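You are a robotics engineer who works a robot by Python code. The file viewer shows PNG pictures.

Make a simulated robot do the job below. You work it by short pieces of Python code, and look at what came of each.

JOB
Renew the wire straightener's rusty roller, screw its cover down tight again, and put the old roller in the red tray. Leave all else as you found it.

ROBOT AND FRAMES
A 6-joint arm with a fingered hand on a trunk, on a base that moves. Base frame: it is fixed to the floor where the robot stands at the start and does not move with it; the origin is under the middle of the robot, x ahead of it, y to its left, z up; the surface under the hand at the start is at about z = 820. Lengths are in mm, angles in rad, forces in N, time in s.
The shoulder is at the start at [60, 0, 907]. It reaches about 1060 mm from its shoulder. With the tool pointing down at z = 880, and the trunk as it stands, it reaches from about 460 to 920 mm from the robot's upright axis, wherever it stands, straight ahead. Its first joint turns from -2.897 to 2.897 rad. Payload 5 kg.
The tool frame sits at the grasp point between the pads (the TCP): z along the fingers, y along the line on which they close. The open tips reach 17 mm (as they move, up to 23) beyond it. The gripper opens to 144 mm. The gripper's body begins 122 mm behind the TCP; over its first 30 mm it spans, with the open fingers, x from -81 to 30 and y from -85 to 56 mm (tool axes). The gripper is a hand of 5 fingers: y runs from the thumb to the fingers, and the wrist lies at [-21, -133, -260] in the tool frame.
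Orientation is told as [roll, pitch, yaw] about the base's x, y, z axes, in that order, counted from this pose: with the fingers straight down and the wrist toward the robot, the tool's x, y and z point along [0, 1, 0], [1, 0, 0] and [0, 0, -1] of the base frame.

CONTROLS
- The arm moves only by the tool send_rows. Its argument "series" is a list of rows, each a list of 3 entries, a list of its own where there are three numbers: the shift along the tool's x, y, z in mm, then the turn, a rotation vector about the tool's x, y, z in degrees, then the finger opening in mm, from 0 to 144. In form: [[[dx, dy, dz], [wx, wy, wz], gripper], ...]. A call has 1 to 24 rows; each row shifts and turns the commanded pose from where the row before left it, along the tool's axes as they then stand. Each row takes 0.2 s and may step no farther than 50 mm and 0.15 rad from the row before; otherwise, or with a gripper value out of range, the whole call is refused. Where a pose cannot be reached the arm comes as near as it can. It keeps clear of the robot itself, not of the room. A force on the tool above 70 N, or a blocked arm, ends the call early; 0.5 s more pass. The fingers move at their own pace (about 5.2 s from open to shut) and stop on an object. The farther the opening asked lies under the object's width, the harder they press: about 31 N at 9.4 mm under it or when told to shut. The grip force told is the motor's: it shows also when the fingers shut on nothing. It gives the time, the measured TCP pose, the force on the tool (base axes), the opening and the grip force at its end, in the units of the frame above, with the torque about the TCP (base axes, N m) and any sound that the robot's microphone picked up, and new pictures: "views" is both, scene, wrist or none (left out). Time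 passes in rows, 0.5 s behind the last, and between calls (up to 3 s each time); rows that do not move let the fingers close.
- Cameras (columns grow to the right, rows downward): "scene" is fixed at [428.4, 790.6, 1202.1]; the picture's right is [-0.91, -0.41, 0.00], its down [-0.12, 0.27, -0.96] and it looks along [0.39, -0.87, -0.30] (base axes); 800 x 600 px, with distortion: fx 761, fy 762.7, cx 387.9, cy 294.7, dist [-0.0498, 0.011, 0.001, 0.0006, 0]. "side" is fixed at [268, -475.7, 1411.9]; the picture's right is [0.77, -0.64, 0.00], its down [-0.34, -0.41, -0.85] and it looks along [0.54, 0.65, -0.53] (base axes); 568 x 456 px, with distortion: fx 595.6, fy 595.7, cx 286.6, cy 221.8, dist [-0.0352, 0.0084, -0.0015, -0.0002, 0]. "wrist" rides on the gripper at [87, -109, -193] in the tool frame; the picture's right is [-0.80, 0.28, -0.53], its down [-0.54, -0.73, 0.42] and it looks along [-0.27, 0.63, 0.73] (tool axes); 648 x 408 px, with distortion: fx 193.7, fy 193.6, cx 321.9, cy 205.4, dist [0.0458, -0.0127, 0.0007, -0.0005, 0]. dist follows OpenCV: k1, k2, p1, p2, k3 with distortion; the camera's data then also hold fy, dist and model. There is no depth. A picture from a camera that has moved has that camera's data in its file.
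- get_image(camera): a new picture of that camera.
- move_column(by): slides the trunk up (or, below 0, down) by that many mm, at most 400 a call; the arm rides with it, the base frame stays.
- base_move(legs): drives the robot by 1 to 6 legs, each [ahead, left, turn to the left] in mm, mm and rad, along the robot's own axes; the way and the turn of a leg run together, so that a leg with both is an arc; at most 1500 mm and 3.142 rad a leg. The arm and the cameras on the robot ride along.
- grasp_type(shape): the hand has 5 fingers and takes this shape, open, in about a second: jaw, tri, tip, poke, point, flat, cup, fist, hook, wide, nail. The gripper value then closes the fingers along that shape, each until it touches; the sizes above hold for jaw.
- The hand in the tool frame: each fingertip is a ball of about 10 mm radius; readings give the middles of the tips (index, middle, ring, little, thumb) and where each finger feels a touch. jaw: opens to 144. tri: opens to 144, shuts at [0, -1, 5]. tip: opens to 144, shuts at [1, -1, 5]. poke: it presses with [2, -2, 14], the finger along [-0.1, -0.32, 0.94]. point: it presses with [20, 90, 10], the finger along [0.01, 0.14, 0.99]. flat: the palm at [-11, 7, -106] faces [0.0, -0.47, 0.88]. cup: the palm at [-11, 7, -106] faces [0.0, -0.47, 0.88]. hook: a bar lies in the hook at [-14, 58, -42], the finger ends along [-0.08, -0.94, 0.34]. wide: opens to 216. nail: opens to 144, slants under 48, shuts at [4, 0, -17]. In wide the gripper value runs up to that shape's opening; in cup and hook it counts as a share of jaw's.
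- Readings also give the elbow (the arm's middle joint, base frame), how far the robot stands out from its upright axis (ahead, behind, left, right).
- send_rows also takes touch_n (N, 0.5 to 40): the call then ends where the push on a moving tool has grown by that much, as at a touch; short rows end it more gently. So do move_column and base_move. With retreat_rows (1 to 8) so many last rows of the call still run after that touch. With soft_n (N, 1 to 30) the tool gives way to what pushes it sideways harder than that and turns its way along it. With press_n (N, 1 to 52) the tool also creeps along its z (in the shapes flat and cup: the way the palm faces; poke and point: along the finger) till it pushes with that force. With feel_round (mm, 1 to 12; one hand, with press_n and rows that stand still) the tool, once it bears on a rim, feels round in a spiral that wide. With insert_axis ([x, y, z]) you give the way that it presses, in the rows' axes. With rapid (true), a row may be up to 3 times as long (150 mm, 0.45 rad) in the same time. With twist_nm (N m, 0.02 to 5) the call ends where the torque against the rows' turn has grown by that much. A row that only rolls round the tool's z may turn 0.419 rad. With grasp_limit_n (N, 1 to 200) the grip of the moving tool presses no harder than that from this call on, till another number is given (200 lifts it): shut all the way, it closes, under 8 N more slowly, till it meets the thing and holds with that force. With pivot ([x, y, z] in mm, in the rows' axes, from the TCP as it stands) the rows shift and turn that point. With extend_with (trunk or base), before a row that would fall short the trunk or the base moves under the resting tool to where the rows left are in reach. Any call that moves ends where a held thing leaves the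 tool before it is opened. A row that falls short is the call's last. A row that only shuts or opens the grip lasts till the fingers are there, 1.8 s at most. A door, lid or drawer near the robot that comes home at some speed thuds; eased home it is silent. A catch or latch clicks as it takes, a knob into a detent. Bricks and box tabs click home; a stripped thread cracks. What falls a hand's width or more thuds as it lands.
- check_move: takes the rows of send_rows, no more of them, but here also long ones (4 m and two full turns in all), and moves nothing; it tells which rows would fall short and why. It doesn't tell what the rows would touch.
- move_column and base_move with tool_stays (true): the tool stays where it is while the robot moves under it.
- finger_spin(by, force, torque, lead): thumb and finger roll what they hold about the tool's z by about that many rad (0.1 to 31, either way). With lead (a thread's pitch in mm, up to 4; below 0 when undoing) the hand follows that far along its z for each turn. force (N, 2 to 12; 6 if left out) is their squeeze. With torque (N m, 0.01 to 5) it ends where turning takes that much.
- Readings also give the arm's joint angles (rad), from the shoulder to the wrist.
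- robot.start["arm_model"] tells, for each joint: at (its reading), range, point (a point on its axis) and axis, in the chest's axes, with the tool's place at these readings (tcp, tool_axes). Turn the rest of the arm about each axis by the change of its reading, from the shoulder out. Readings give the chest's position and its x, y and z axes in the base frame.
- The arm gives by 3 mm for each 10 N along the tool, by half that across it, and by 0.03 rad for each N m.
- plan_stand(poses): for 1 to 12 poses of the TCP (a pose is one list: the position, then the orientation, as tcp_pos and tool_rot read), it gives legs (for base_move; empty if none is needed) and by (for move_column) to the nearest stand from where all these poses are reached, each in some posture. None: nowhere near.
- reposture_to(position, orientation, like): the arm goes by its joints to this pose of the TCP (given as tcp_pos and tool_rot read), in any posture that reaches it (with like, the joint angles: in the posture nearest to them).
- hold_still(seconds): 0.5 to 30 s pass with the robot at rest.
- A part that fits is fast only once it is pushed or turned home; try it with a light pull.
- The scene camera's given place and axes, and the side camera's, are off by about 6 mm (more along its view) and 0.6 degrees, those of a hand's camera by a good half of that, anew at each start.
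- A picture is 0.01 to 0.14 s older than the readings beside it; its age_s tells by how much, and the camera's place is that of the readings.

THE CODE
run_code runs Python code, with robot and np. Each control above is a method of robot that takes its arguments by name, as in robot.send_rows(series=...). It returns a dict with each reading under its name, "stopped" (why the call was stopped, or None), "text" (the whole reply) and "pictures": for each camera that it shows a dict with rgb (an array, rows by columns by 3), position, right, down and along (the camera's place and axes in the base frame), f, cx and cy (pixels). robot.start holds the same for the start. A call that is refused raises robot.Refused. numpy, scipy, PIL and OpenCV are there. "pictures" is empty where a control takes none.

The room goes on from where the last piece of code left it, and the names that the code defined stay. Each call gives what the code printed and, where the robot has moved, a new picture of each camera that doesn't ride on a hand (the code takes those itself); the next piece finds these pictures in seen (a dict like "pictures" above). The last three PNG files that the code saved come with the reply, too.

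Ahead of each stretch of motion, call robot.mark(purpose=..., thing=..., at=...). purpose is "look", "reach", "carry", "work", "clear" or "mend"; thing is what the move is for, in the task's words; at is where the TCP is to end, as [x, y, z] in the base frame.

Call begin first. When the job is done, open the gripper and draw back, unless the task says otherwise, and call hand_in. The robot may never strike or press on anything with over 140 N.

Request:
begin()

```text
The code runs in /workdir/runs/start0.
clock: 0.0
tcp_pos: [538.6, 19.9, 961.1]
tool_rot: [0.002, 0.0, -0.001]
contact_force: [0.0, -0.4, -0.4]
moment: [0.02, 0.02, 0.01]
grip_width: 143.7
grip_force: 0.1
shape: jaw
fingertips: [[8.8, 81.1, 5.1], [-16.0, 81.9, 6.1], [-38.9, 83.4, 0.4], [-60.2, 79.7, -26.2], [-0.4, -83.1, 2.7]]
joint angles: [0.007, -0.297, 0.0, 2.047, -0.222, 0.867, -0.237]
elbow: [-5.6, -1.1, 1256.0]
trunk travel left (down, up): [-316.0, 274.0]
robot x, y, heading: [0.1, -3.4, 0.006]
stands out: [646.0, 319.0, 319.0, 319.0]
chest position: [0.1, 0.6, 907.2]
chest axes: [[1.0, 0.0, -0.0004], [0.0, 1.0, -0.0004], [0.0004, 0.0004, 1.0]]
at 0 s; pictures: scene, side
```

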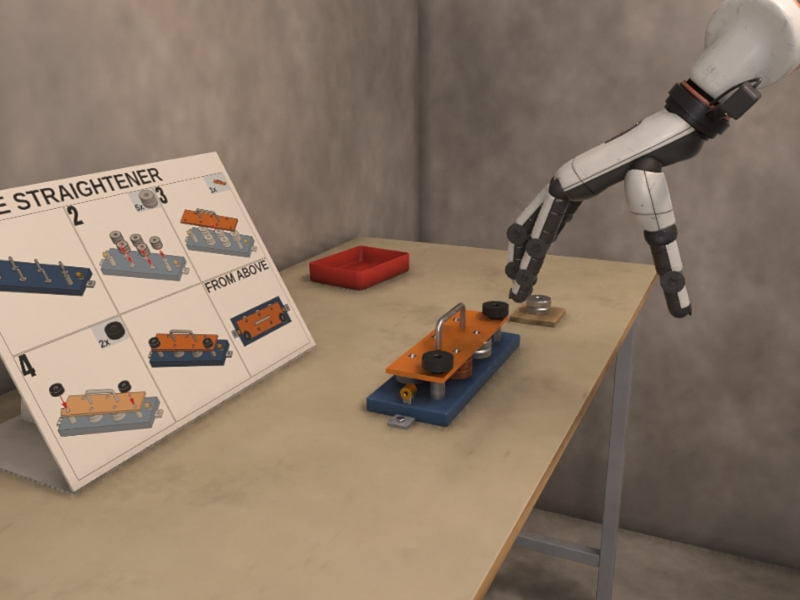

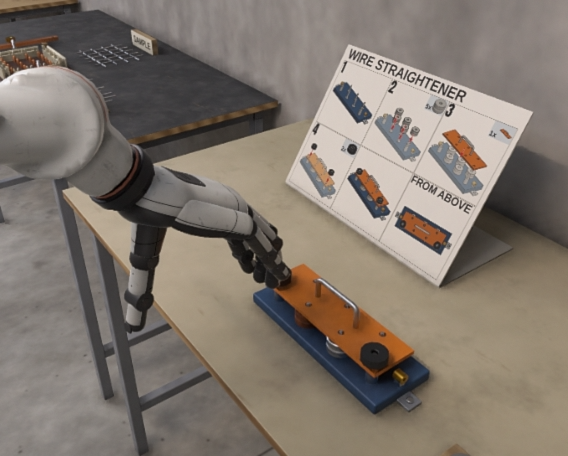

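```python
import cv2, json
from PIL import Image
print(robot.start.keys())
print(robot.start['arm_model'])
P={}
for c in ['scene','side','wrist']:
    r=robot.get_image(camera=c)
    P[c]=r['pictures'][c]
    print({k:v for k,v in P[c].items() if k!='rgb'})
def crop(p,box,s,name):
    im=Image.fromarray(p['rgb'] if isinstance(p,dict) else p).crop(box)
    im=im.resize((int(im.width*s),int(im.height*s)),Image.BICUBIC); im.save(name)
crop(P['scene'],(340,260,600,450),5,'a.png')
crop(P['side'],(230,240,480,456),5,'b.png')
crop(P['wrist'],(0,0,648,408),2,'c.png')
```

```text
dict_keys(['stopped', 'text', 'clock', 'tcp_pos', 'tool_rot', 'contact_force', 'moment', 'grip_width', 'grip_force', 'shape', 'fingertips', 'joint angles', 'elbow', 'trunk travel left (down, up)', 'robot x, y, heading', 'stands out', 'chest position', 'chest axes', 'pictures', 'arm_model'])
{'at': [0.00681, -0.29706, 0.0, 2.04745, -0.22201, 0.86813, -0.23754], 'range': [[-2.86234, 2.86234], [-1.46608, 2.05949], [0.0, 0.0], [0.03491, 2.56563], [-2.86234, 2.86234], [-2.86234, 2.86234], [-3.00197, 3.00197]], 'point': [[59.7, -0.3, -171.4], [59.6, -0.4, 0.3], [28.5, -0.2, 101.7], [-6.6, -0.1, 349.9], [129.5, -1.0, 365.1], [404.1, -2.8, 315.4], [446.2, -2.8, 259.5]], 'axis': [[0.0004, 0.0004, -1.0], [0.0067, 1.0, 0.0004], [0.0, 0.0, 0.0], [0.0067, 1.0, 0.0004], [0.984, -0.0065, -0.1782], [0.4639, 0.8417, -0.2763], [0.6022, 0.0002, -0.7983]], 'slides': [False, False, False, False, False, False, False], 'tcp': [537.5, 18.6, 55.2], 'tool_axes': [[0.0, 1.0, 0.0003], [1.0, 0.0, 0.0005], [0.0005, 0.0003, -1.0]]}
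{'position': array([ 428.4,  790.6, 1202.1]), 'right': array([-0.9143, -0.405 ,  0.    ]), 'down': array([-0.12  ,  0.2708, -0.9551]), 'along': array([ 0.3868, -0.8733, -0.2962]), 'f': 761.0, 'cx': 387.9, 'cy': 294.7, 'fy': 762.7, 'dist': array([-0.0498,  0.011 ,  0.001 ,  0.0006,  0.    ]), 'model': 'radial', 'age_s': 0.038}
{'position': array([ 268. , -475.7, 1411.9]), 'right': array([ 0.7724, -0.6352,  0.    ]), 'down': array([-0.3388, -0.412 , -0.8458]), 'along': array([ 0.5373,  0.6533, -0.5335]), 'f': 595.6, 'cx': 286.6, 'cy': 221.8, 'fy': 595.7, 'dist': array([-0.0352,  0.0084, -0.0015, -0.0002,  0.    ]), 'model': 'radial', 'age_s': 0.022}
{'position': array([ 429.4,  107.3, 1156.4]), 'right': array([ 0.2849, -0.7955,  0.5349]), 'down': array([-0.7253, -0.5437, -0.4222]), 'along': array([ 0.6267, -0.2676, -0.7319]), 'f': 193.7, 'cx': 321.9, 'cy': 205.4, 'fy': 193.6, 'dist': array([ 0.0458, -0.0127,  0.0007, -0.0005,  0.    ]), 'model': 'radial', 'age_s': 0.036}
at 0 s; pictures: a.png, b.png, c.png
```

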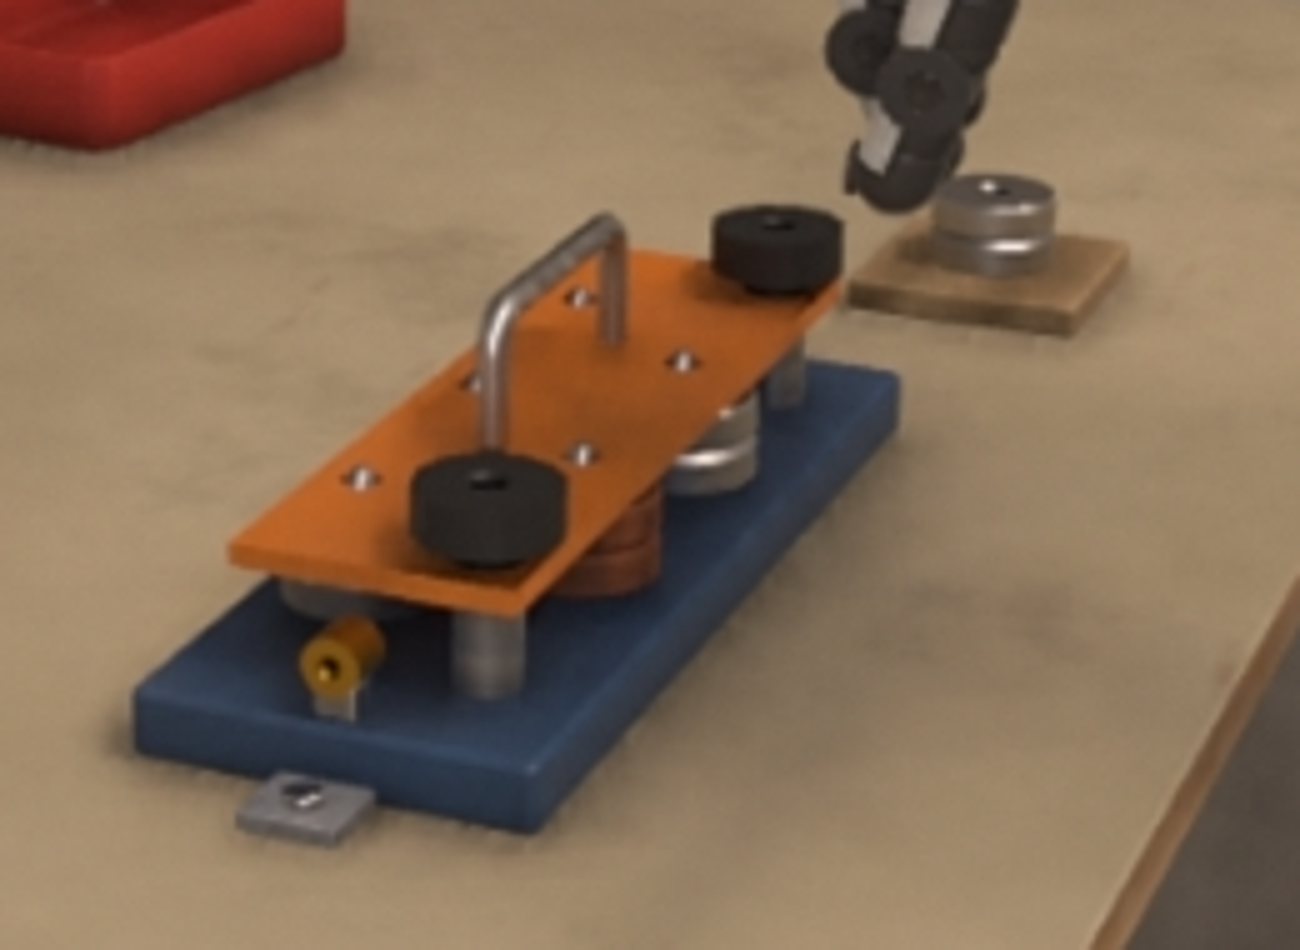

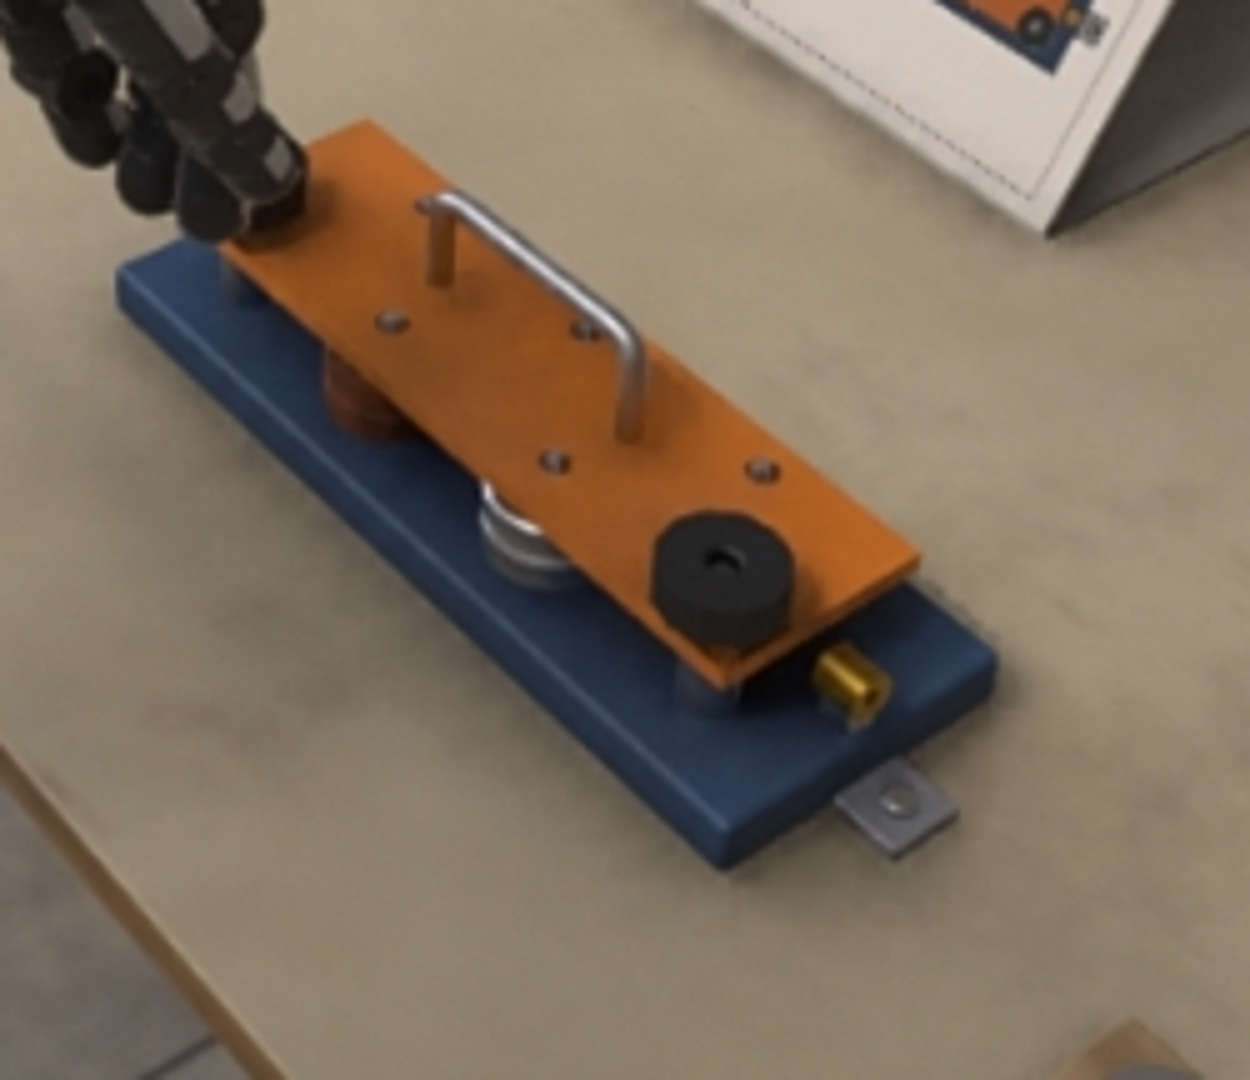

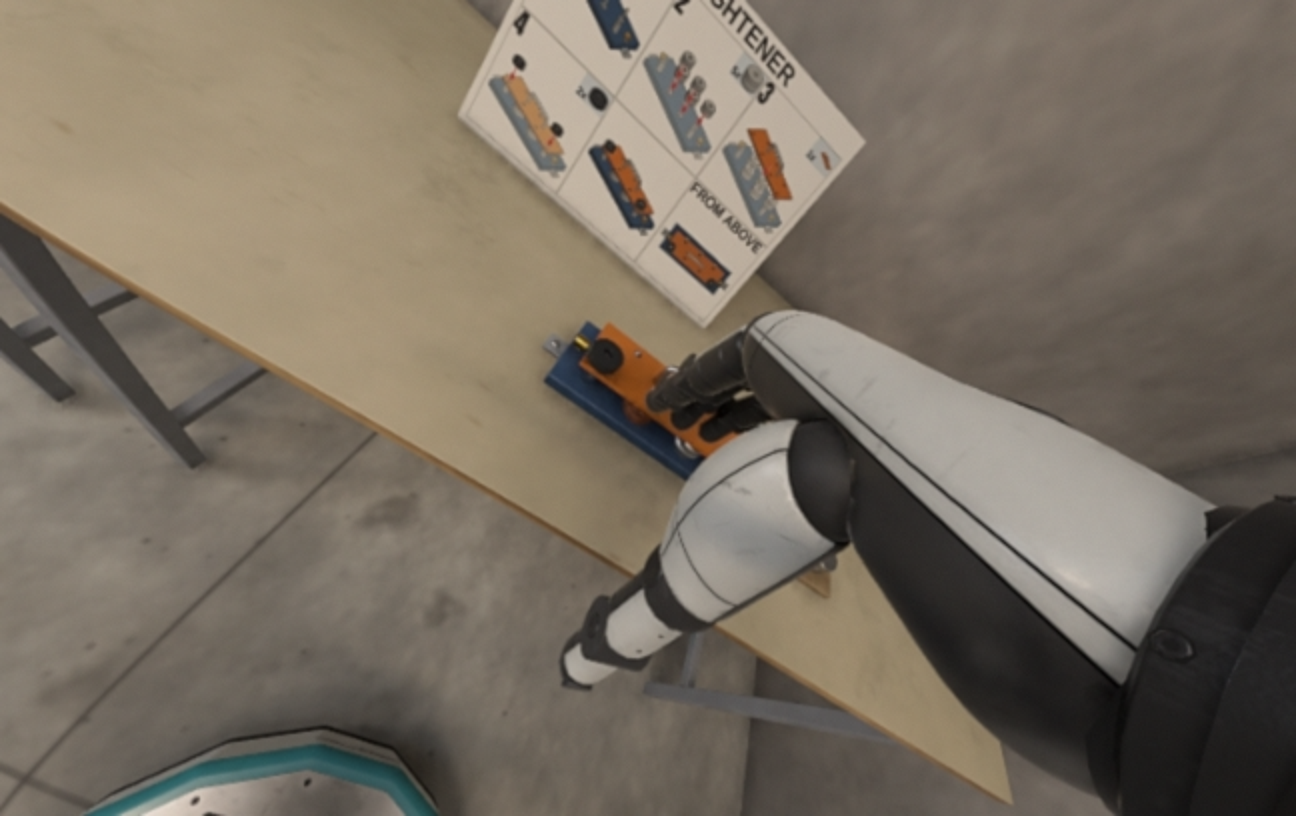

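```python
def avg(cam,n=8):
    ps=[robot.get_image(camera=cam)['pictures'][cam] for i in range(n)]
    p=dict(ps[-1]); p['rgb']=np.mean([q['rgb'].astype(float) for q in ps],0).round().astype(np.uint8)
    return p
P0={c:avg(c) for c in ['scene','side','wrist']}
crop(P0['scene'],(0,140,330,500),4,'a.png')
crop(P0['side'],(280,35,540,295),5,'b.png')
crop(P0['scene'],(290,220,600,340),4,'c.png')
print(robot.get_image(camera='side')['text'])
```

```text
taken
at 0 s; pictures: a.png, b.png, c.png
```

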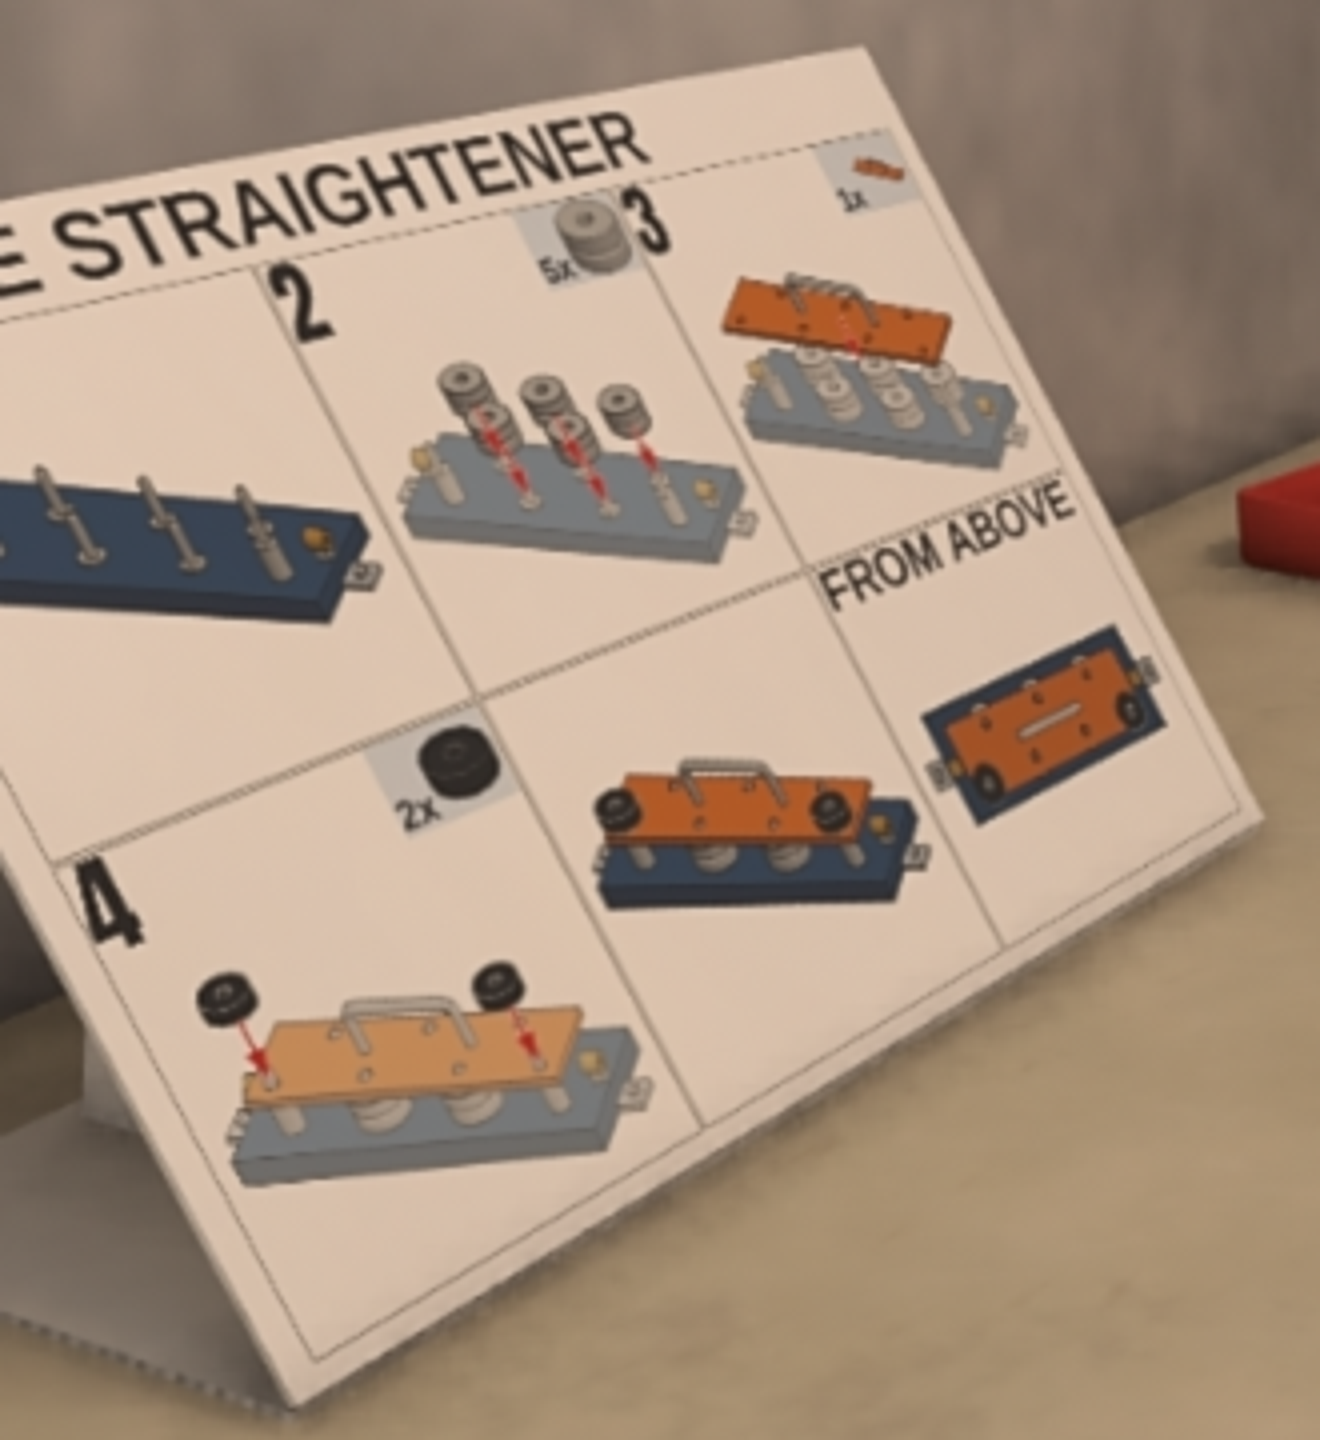

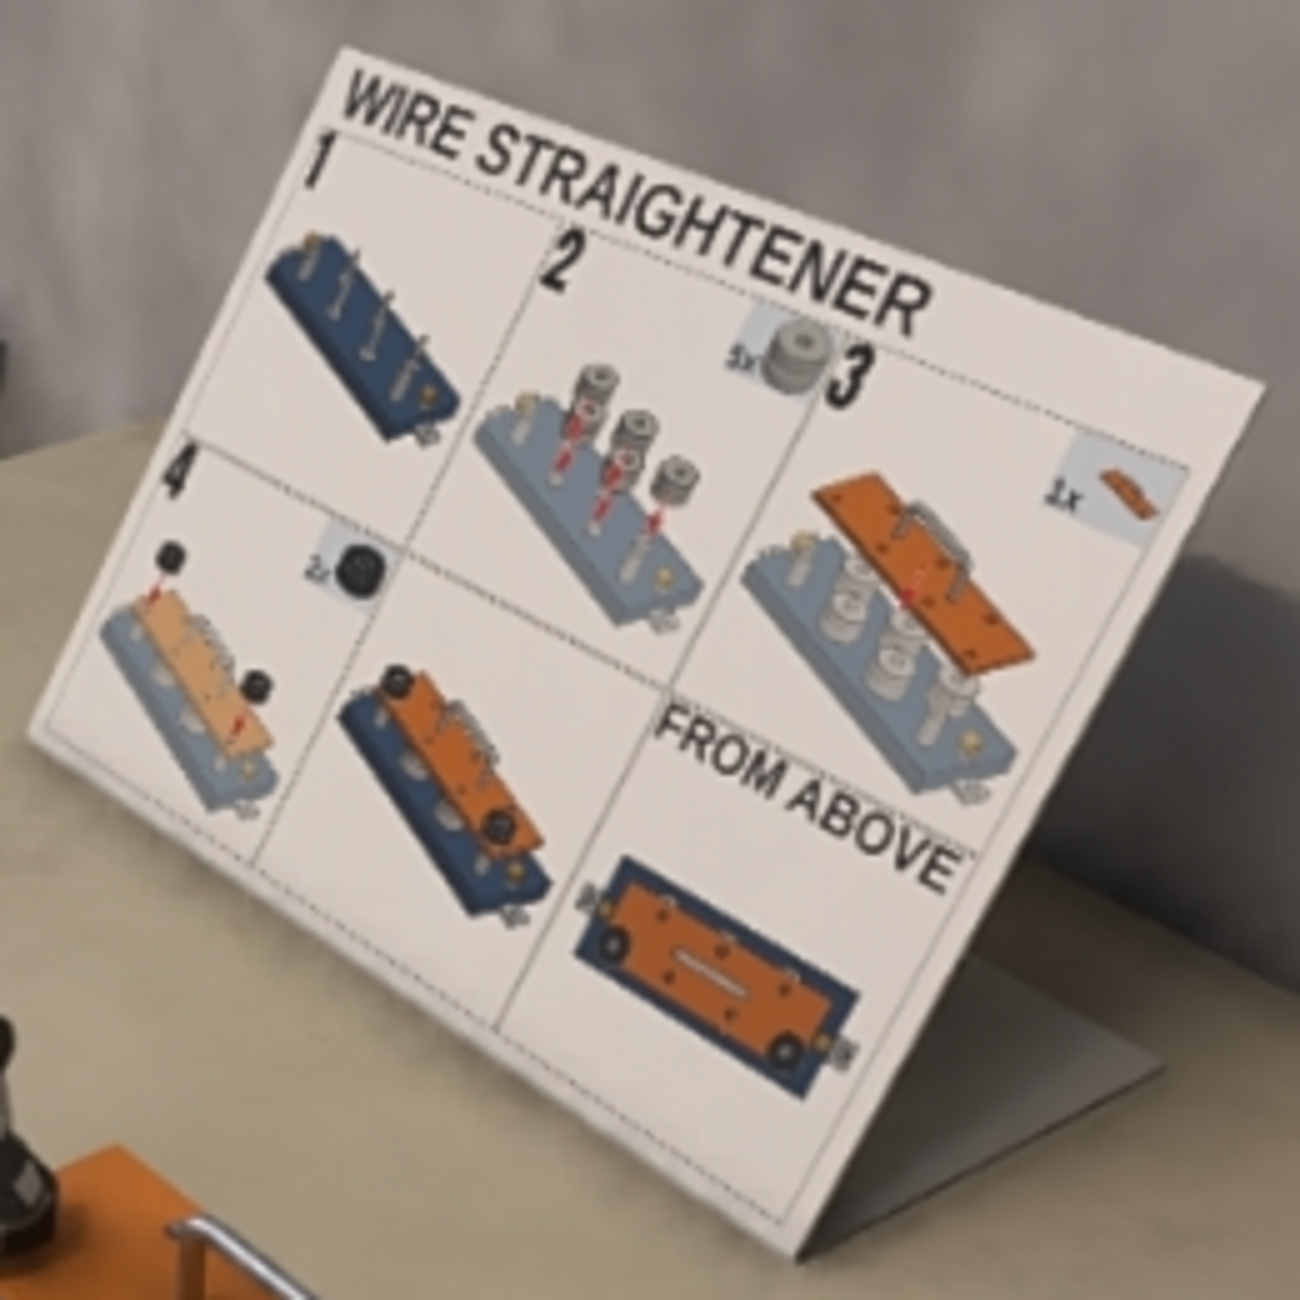

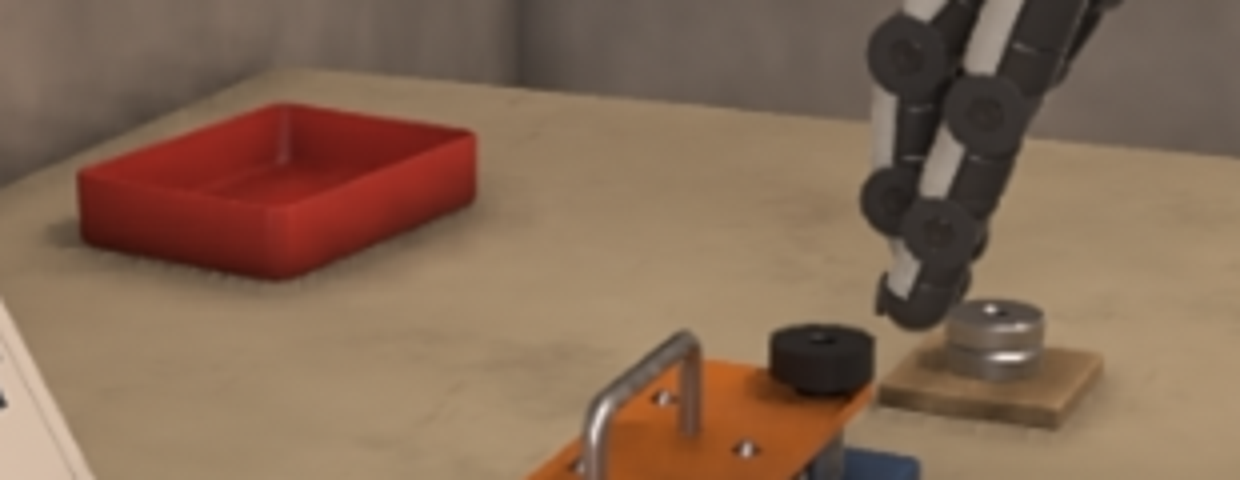

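```python
from scipy.spatial.transform import Rotation as Rot
from scipy.optimize import least_squares
def Kd(p):
    return np.array([[p['f'],0,p['cx']],[0,p['fy'],p['cy']],[0,0,1.]]),np.array(p['dist'],float)
def Rc(p):
    R=np.array([p['right'],p['down'],p['along']],float)
    U,S,V=np.linalg.svd(R); return U@V
def ray(p,uv):
    K,d=Kd(p)
    n=cv2.undistortPointsIter(np.array(uv,float).reshape(1,1,2),K,d,None,None,(cv2.TERM_CRITERIA_COUNT|cv2.TERM_CRITERIA_EPS,100,1e-9))[0,0] if hasattr(cv2,'undistortPointsIter') else cv2.undistortPoints(np.array(uv,float).reshape(1,1,2),K,d)[0,0]
    v=Rc(p).T@np.array([n[0],n[1],1]); return np.array(p['position'],float),v/np.linalg.norm(v)
def proj(p,X):
    X=np.atleast_2d(np.array(X,float)); c=(X-p['position'])@Rc(p).T
    x=c[:,0]/c[:,2]; y=c[:,1]/c[:,2]; k1,k2,p1,p2,k3=p['dist']; r2=x*x+y*y
    g=1+k1*r2+k2*r2*r2+k3*r2**3
    xd=x*g+2*p1*x*y+p2*(r2+2*x*x); yd=y*g+p1*(r2+2*y*y)+2*p2*x*y
    return np.stack([p['f']*xd+p['cx'],p['fy']*yd+p['cy']],1)
def onz(p,uv,z):
    o,v=ray(p,uv); return o+v*(z-o[2])/v[2]
def tri(obs):
    A=np.zeros((3,3));b=np.zeros(3)
    rs=[ray(p,uv) for p,uv in obs]
    for o,v in rs:
        M=np.eye(3)-np.outer(v,v);A+=M;b+=M@o
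    X=np.linalg.solve(A,b)
    return X,[round(float(np.linalg.norm(np.cross(X-o,v))),1) for o,v in rs]
def uc(x0,y0,s): return lambda X,Y:(x0+(X+.5)/s-.5,y0+(Y+.5)/s-.5)
sc=uc(340,260,5); sd=uc(230,240,5)
F={'cFL':(sc(230,545),sd(368,120)),'cNL':(sc(522,597),sd(217,243)),'cNR':(sc(842,283),sd(725,675)),
'pFL':(sc(361,478),sd(430,206)),'pFM':(sc(476,384),sd(588,329)),'pFR':(sc(580,298),sd(762,469)),'pNL':(sc(582,455),sd(392,321)),'pNR':(sc(682,361),sd(555,461)),
'nR':(sc(779,222),sd(724,558)),'bNL':(sc(537,768),sd(118,270)),'bNR':(sc(898,374),sd(725,828)),'bNRb':(sc(898,428),sd(725,870)),
'hL':(sc(493,455),sd(440,280)),'hR':(sc(612,341),sd(629,436)),'pad':(sc(930,228),sd(1133,1020))}
np.set_printoptions(precision=1,suppress=True)
for k,(a,b) in F.items(): print(k,*tri([(P0['scene'],a),(P0['side'],b)]))
crop(P0['scene'],(380,290,530,400),9,'a.png')
crop(P0['side'],(265,255,425,390),8,'b.png')
crop(P0['wrist'],(260,150,380,250),10,'c.png')
```

```text
cFL [750.6  73.3 873.9] [2.2, 2.2]
cNL [684.4  62.7 867.7] [1.0, 1.0]
cNR [ 671.1 -152.   874.7] [0.4, 0.4]
pFL [736.6  28.8 875.3] [1.4, 1.4]
pFM [733.8 -39.9 875.3] [1.2, 1.2]
pFR [ 730.1 -109.1  875.9] [0.5, 0.5]
pNL [693.7  -3.5 876. ] [1.2, 1.2]
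pNR [690.5 -72.7 876.2] [0.3, 0.3]
nR [ 684.6 -137.   894.1] [0.0, 0.0]
bNL [670.   94.1 844.2] [2.1, 2.1]
bNR [ 658.  -168.2  845. ] [0.1, 0.1]
bNRb [ 658.1 -169.1  829.7] [0.7, 0.7]
hL [715.    1.3 875.3] [2.4, 2.4]
hR [711.2 -78.8 876.7] [0.7, 0.7]
pad [ 677.4 -269.9  855.8] [2.6, 2.6]
at 0 s; pictures: a.png, b.png, c.png
```

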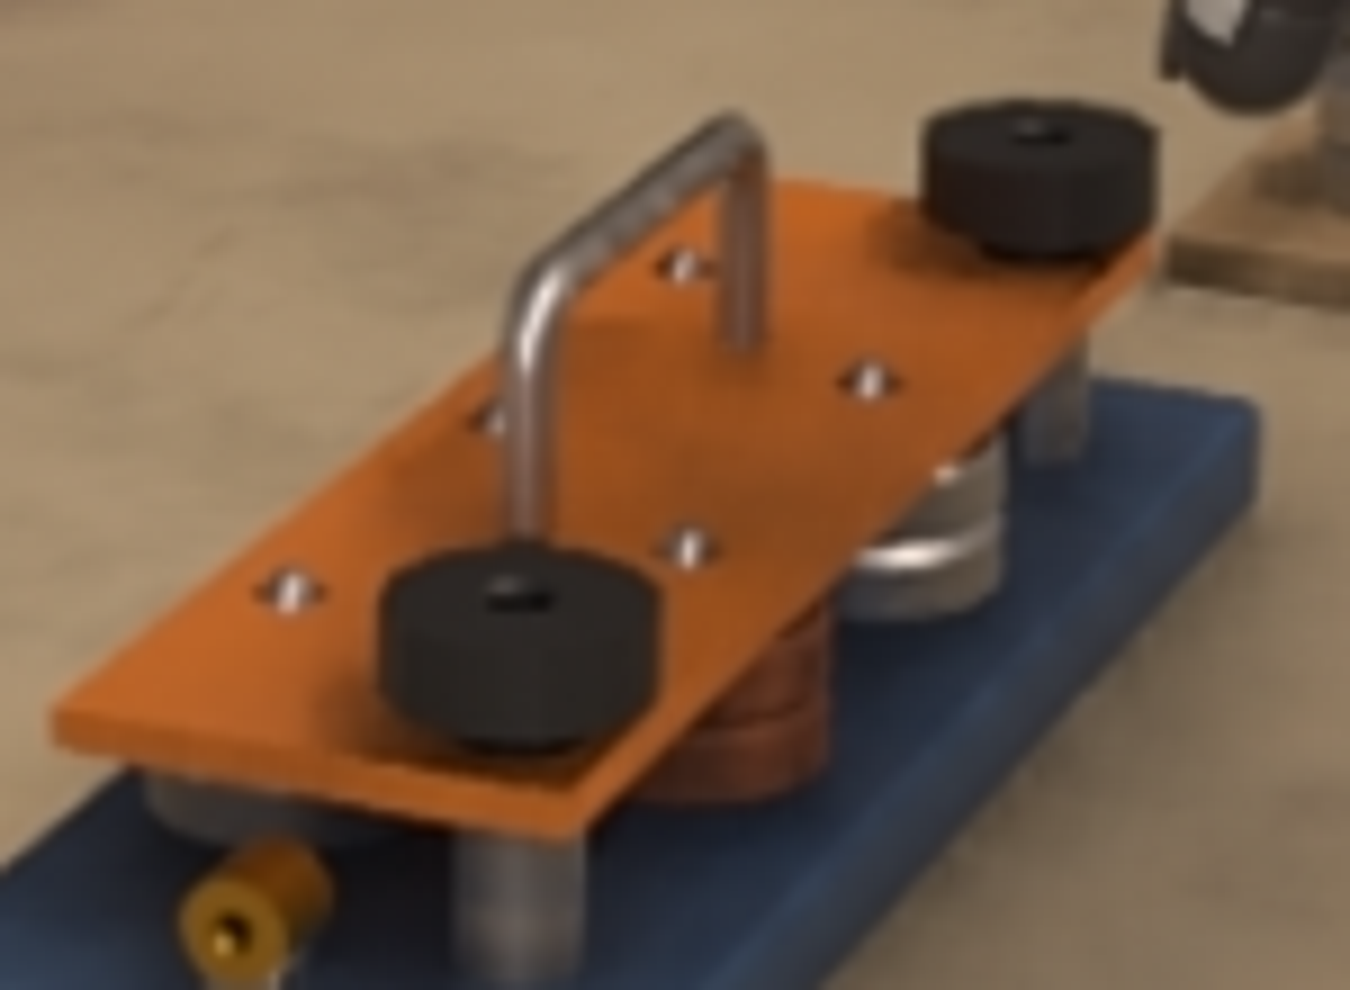

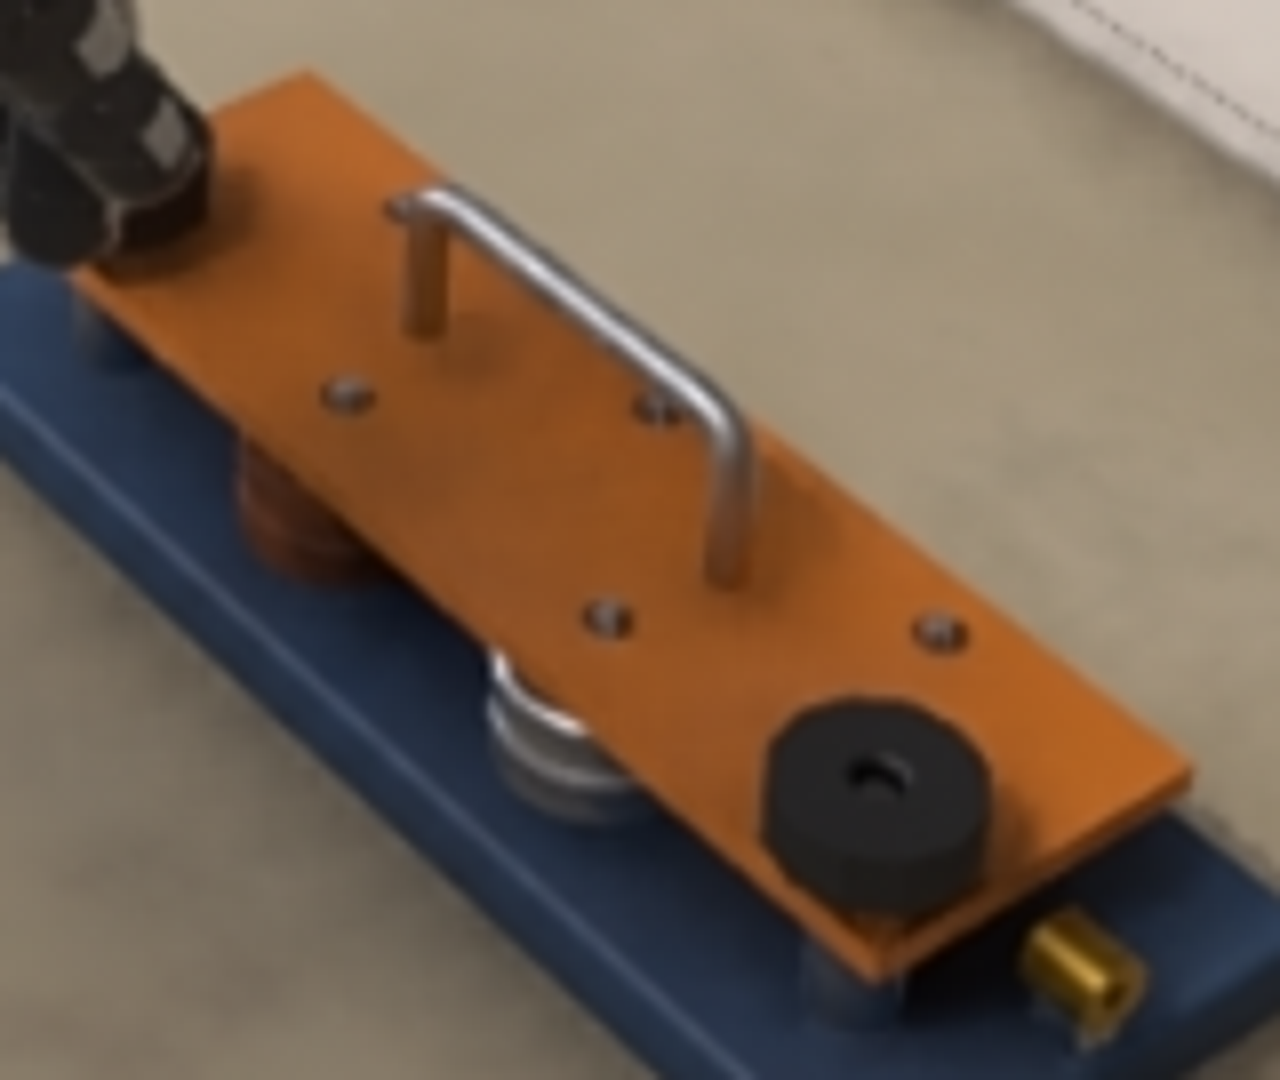

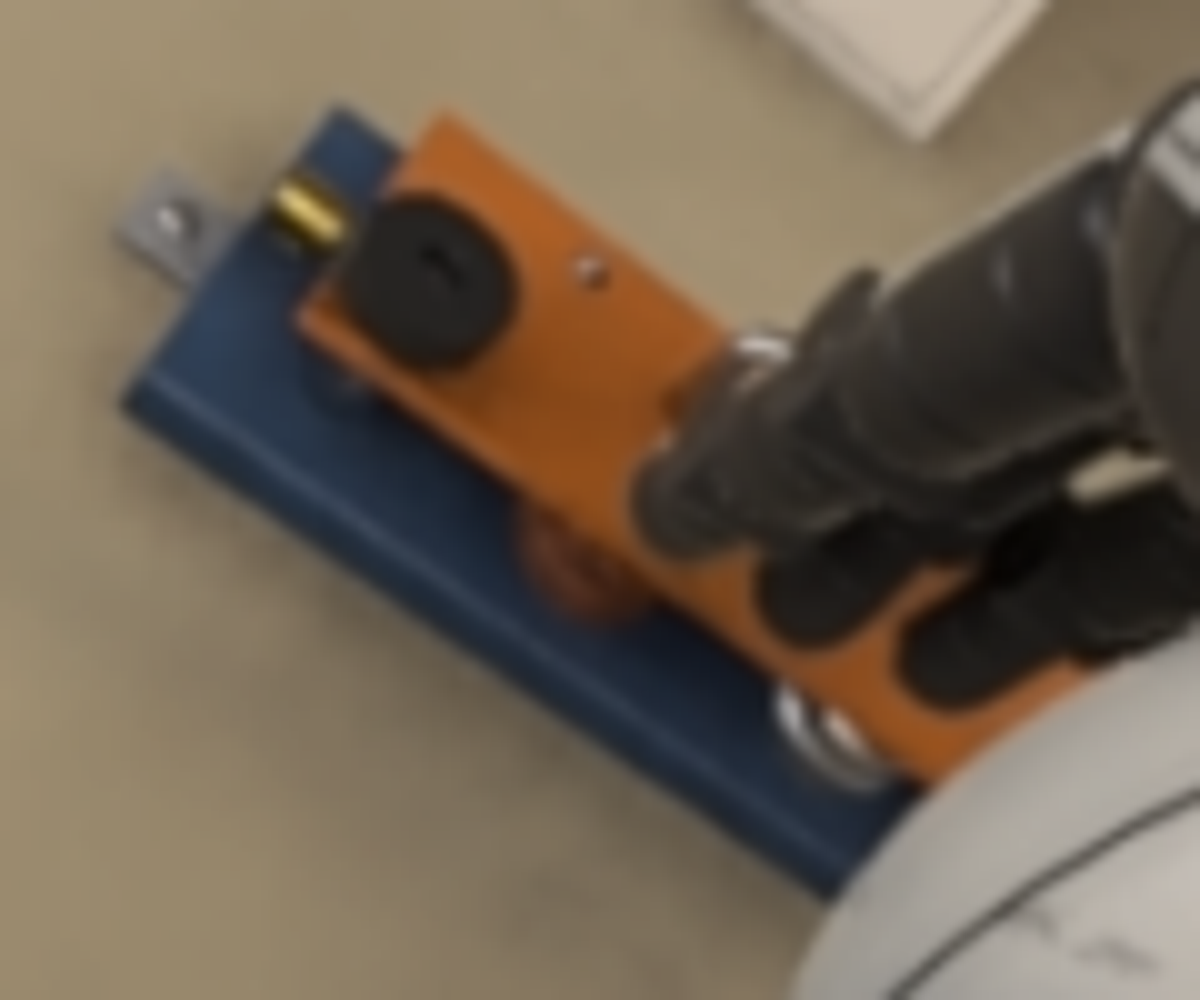

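```python
R0=np.array([[0,1,0],[1,0,0],[0,0,-1.]]).T
def Rtool(rpy): return Rot.from_euler('xyz',rpy).as_matrix()@R0
S=robot.start
def tipsW(r): return np.array(r['tcp_pos'])+np.array(r['fingertips'])@Rtool(r['tool_rot']).T
from PIL import ImageDraw
def show(p,box,s,name,pts=None,balls=None,gain=1.0,gamma=1.0,lines=None,ret=False):
    a=(np.clip((p['rgb']/255.*gain),0,1)**gamma*255).astype(np.uint8)
    im=Image.fromarray(a).crop(box); im=im.resize((int(im.width*s),int(im.height*s)),Image.BICUBIC)
    d=ImageDraw.Draw(im)
    T=lambda uv:((uv[0]-box[0]+.5)*s-.5,(uv[1]-box[1]+.5)*s-.5)
    if pts is not None:
        for uv in proj(p,pts):
            x,y=T(uv); d.line([x-5,y,x+5,y],fill=(0,255,0)); d.line([x,y-5,x,y+5],fill=(0,255,0))
    if balls is not None:
        for X in balls:
            v=X-p['position']; v=v/np.linalg.norm(v); e1=np.cross(v,[0.1,0,1]); e1/=np.linalg.norm(e1); e2=np.cross(v,e1)
            t=np.linspace(0,2*np.pi,40)[:,None]
            d.line([T(uv) for uv in proj(p,X+10*(np.cos(t)*e1+np.sin(t)*e2))],fill=(0,255,255))
    if lines is not None:
        for L in lines: d.line([T(uv) for uv in proj(p,L)],fill=(0,255,0))
    if ret: return im
    im.save(name)
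tw=tipsW(S); print(tw)
show(P0['scene'],(490,190,710,330),6,'a.png',pts=tw,balls=tw,gamma=.6)
show(P0['side'],(110,220,310,345),7,'b.png',pts=tw,balls=tw,gamma=.6)
show(P0['wrist'],(260,160,420,360),6,'c.png',pts=tw,balls=tw,gamma=.6)
```

```text
[[619.7  28.6 956. ]
 [620.5   3.8 955. ]
 [622.  -19.1 960.6]
 [618.2 -40.4 987.2]
 [455.5  19.6 958.4]]
at 0 s; pictures: a.png, b.png, c.png
```

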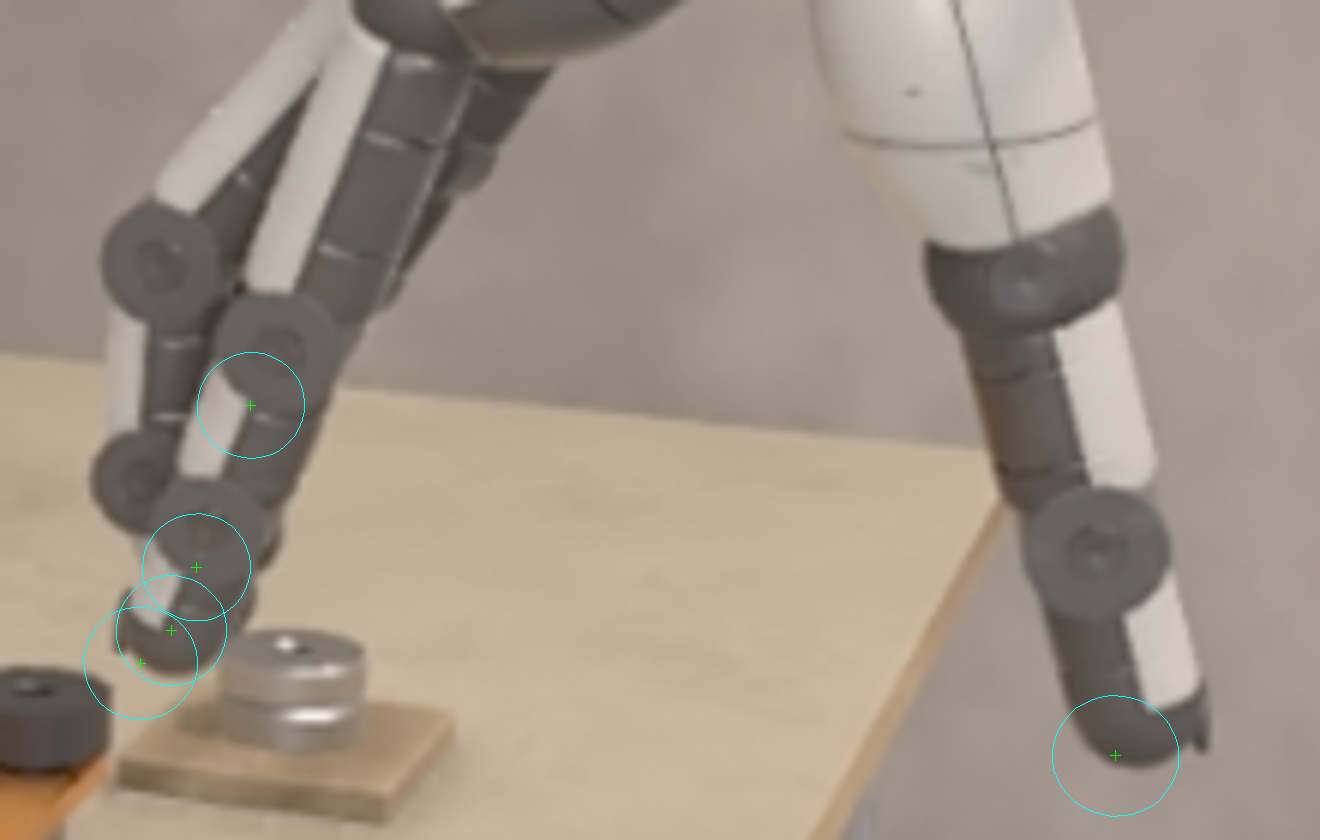

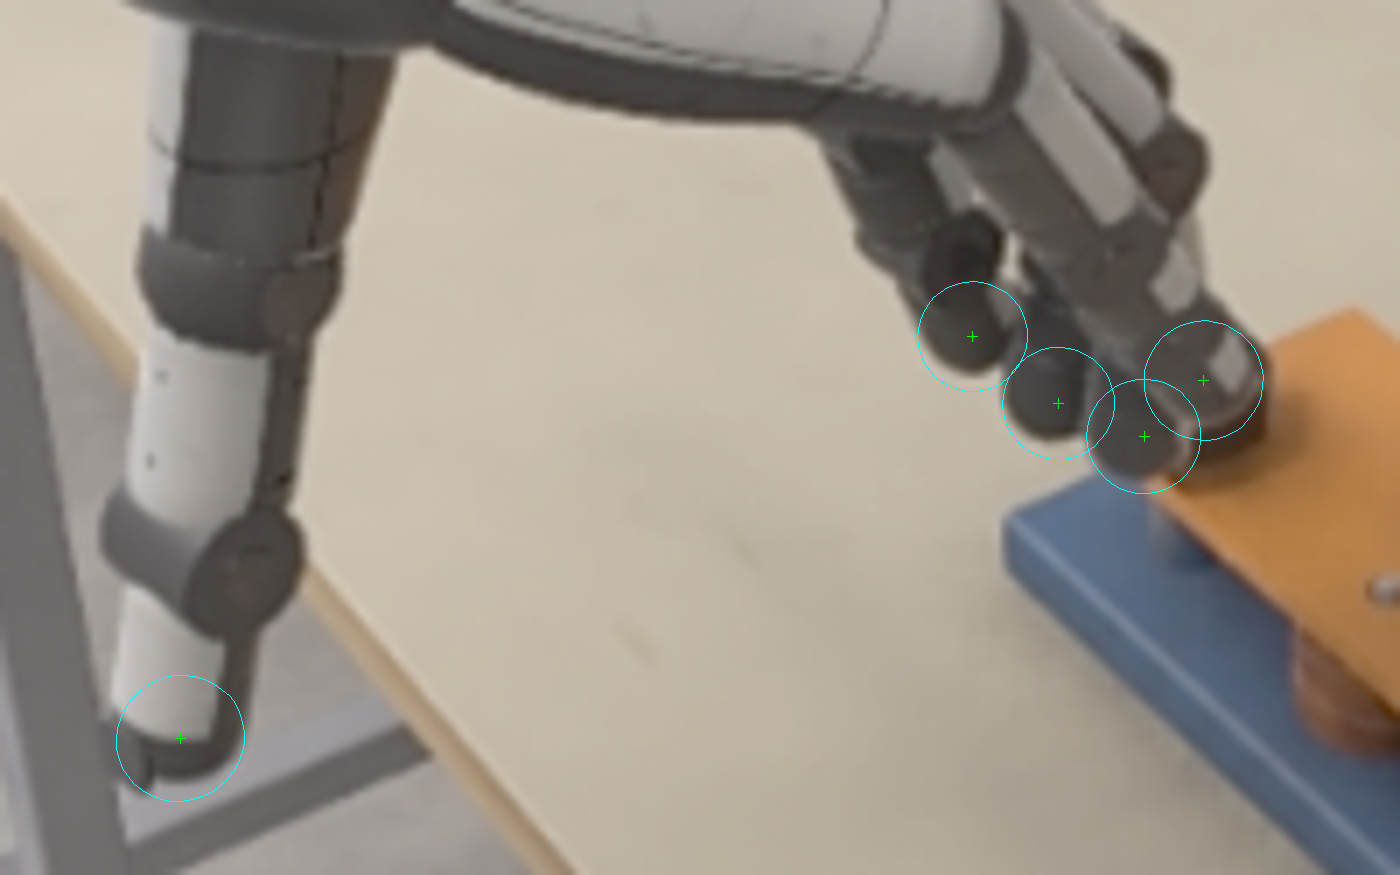

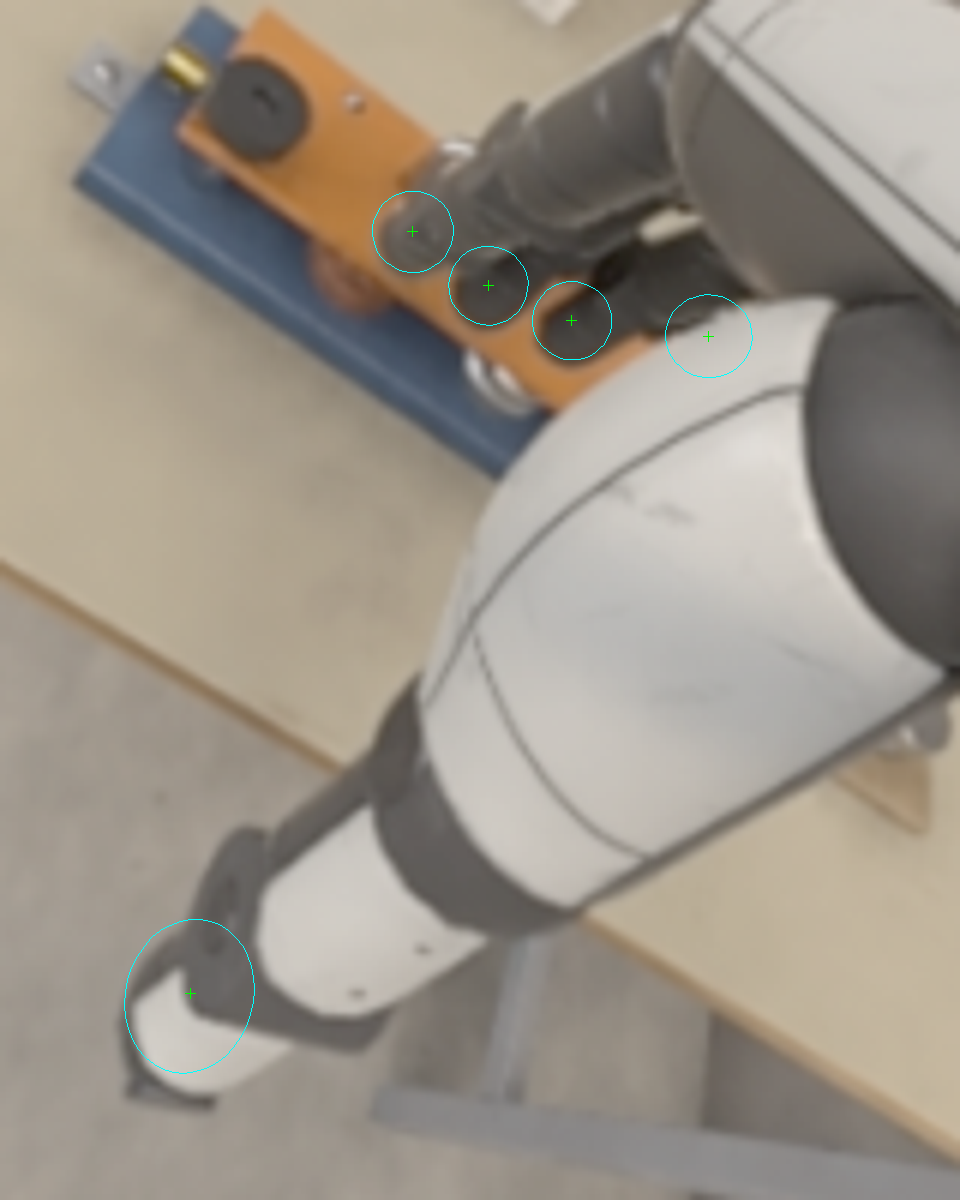

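```python
show(P0['wrist'],(220,0,440,170),6,'a.png')
show(P0['scene'],(355,370,465,440),11,'b.png',gamma=.7)
show(P0['side'],(345,330,490,456),9,'c.png',gamma=.7)
```

```text
at 0 s; pictures: a.png, b.png, c.png
```

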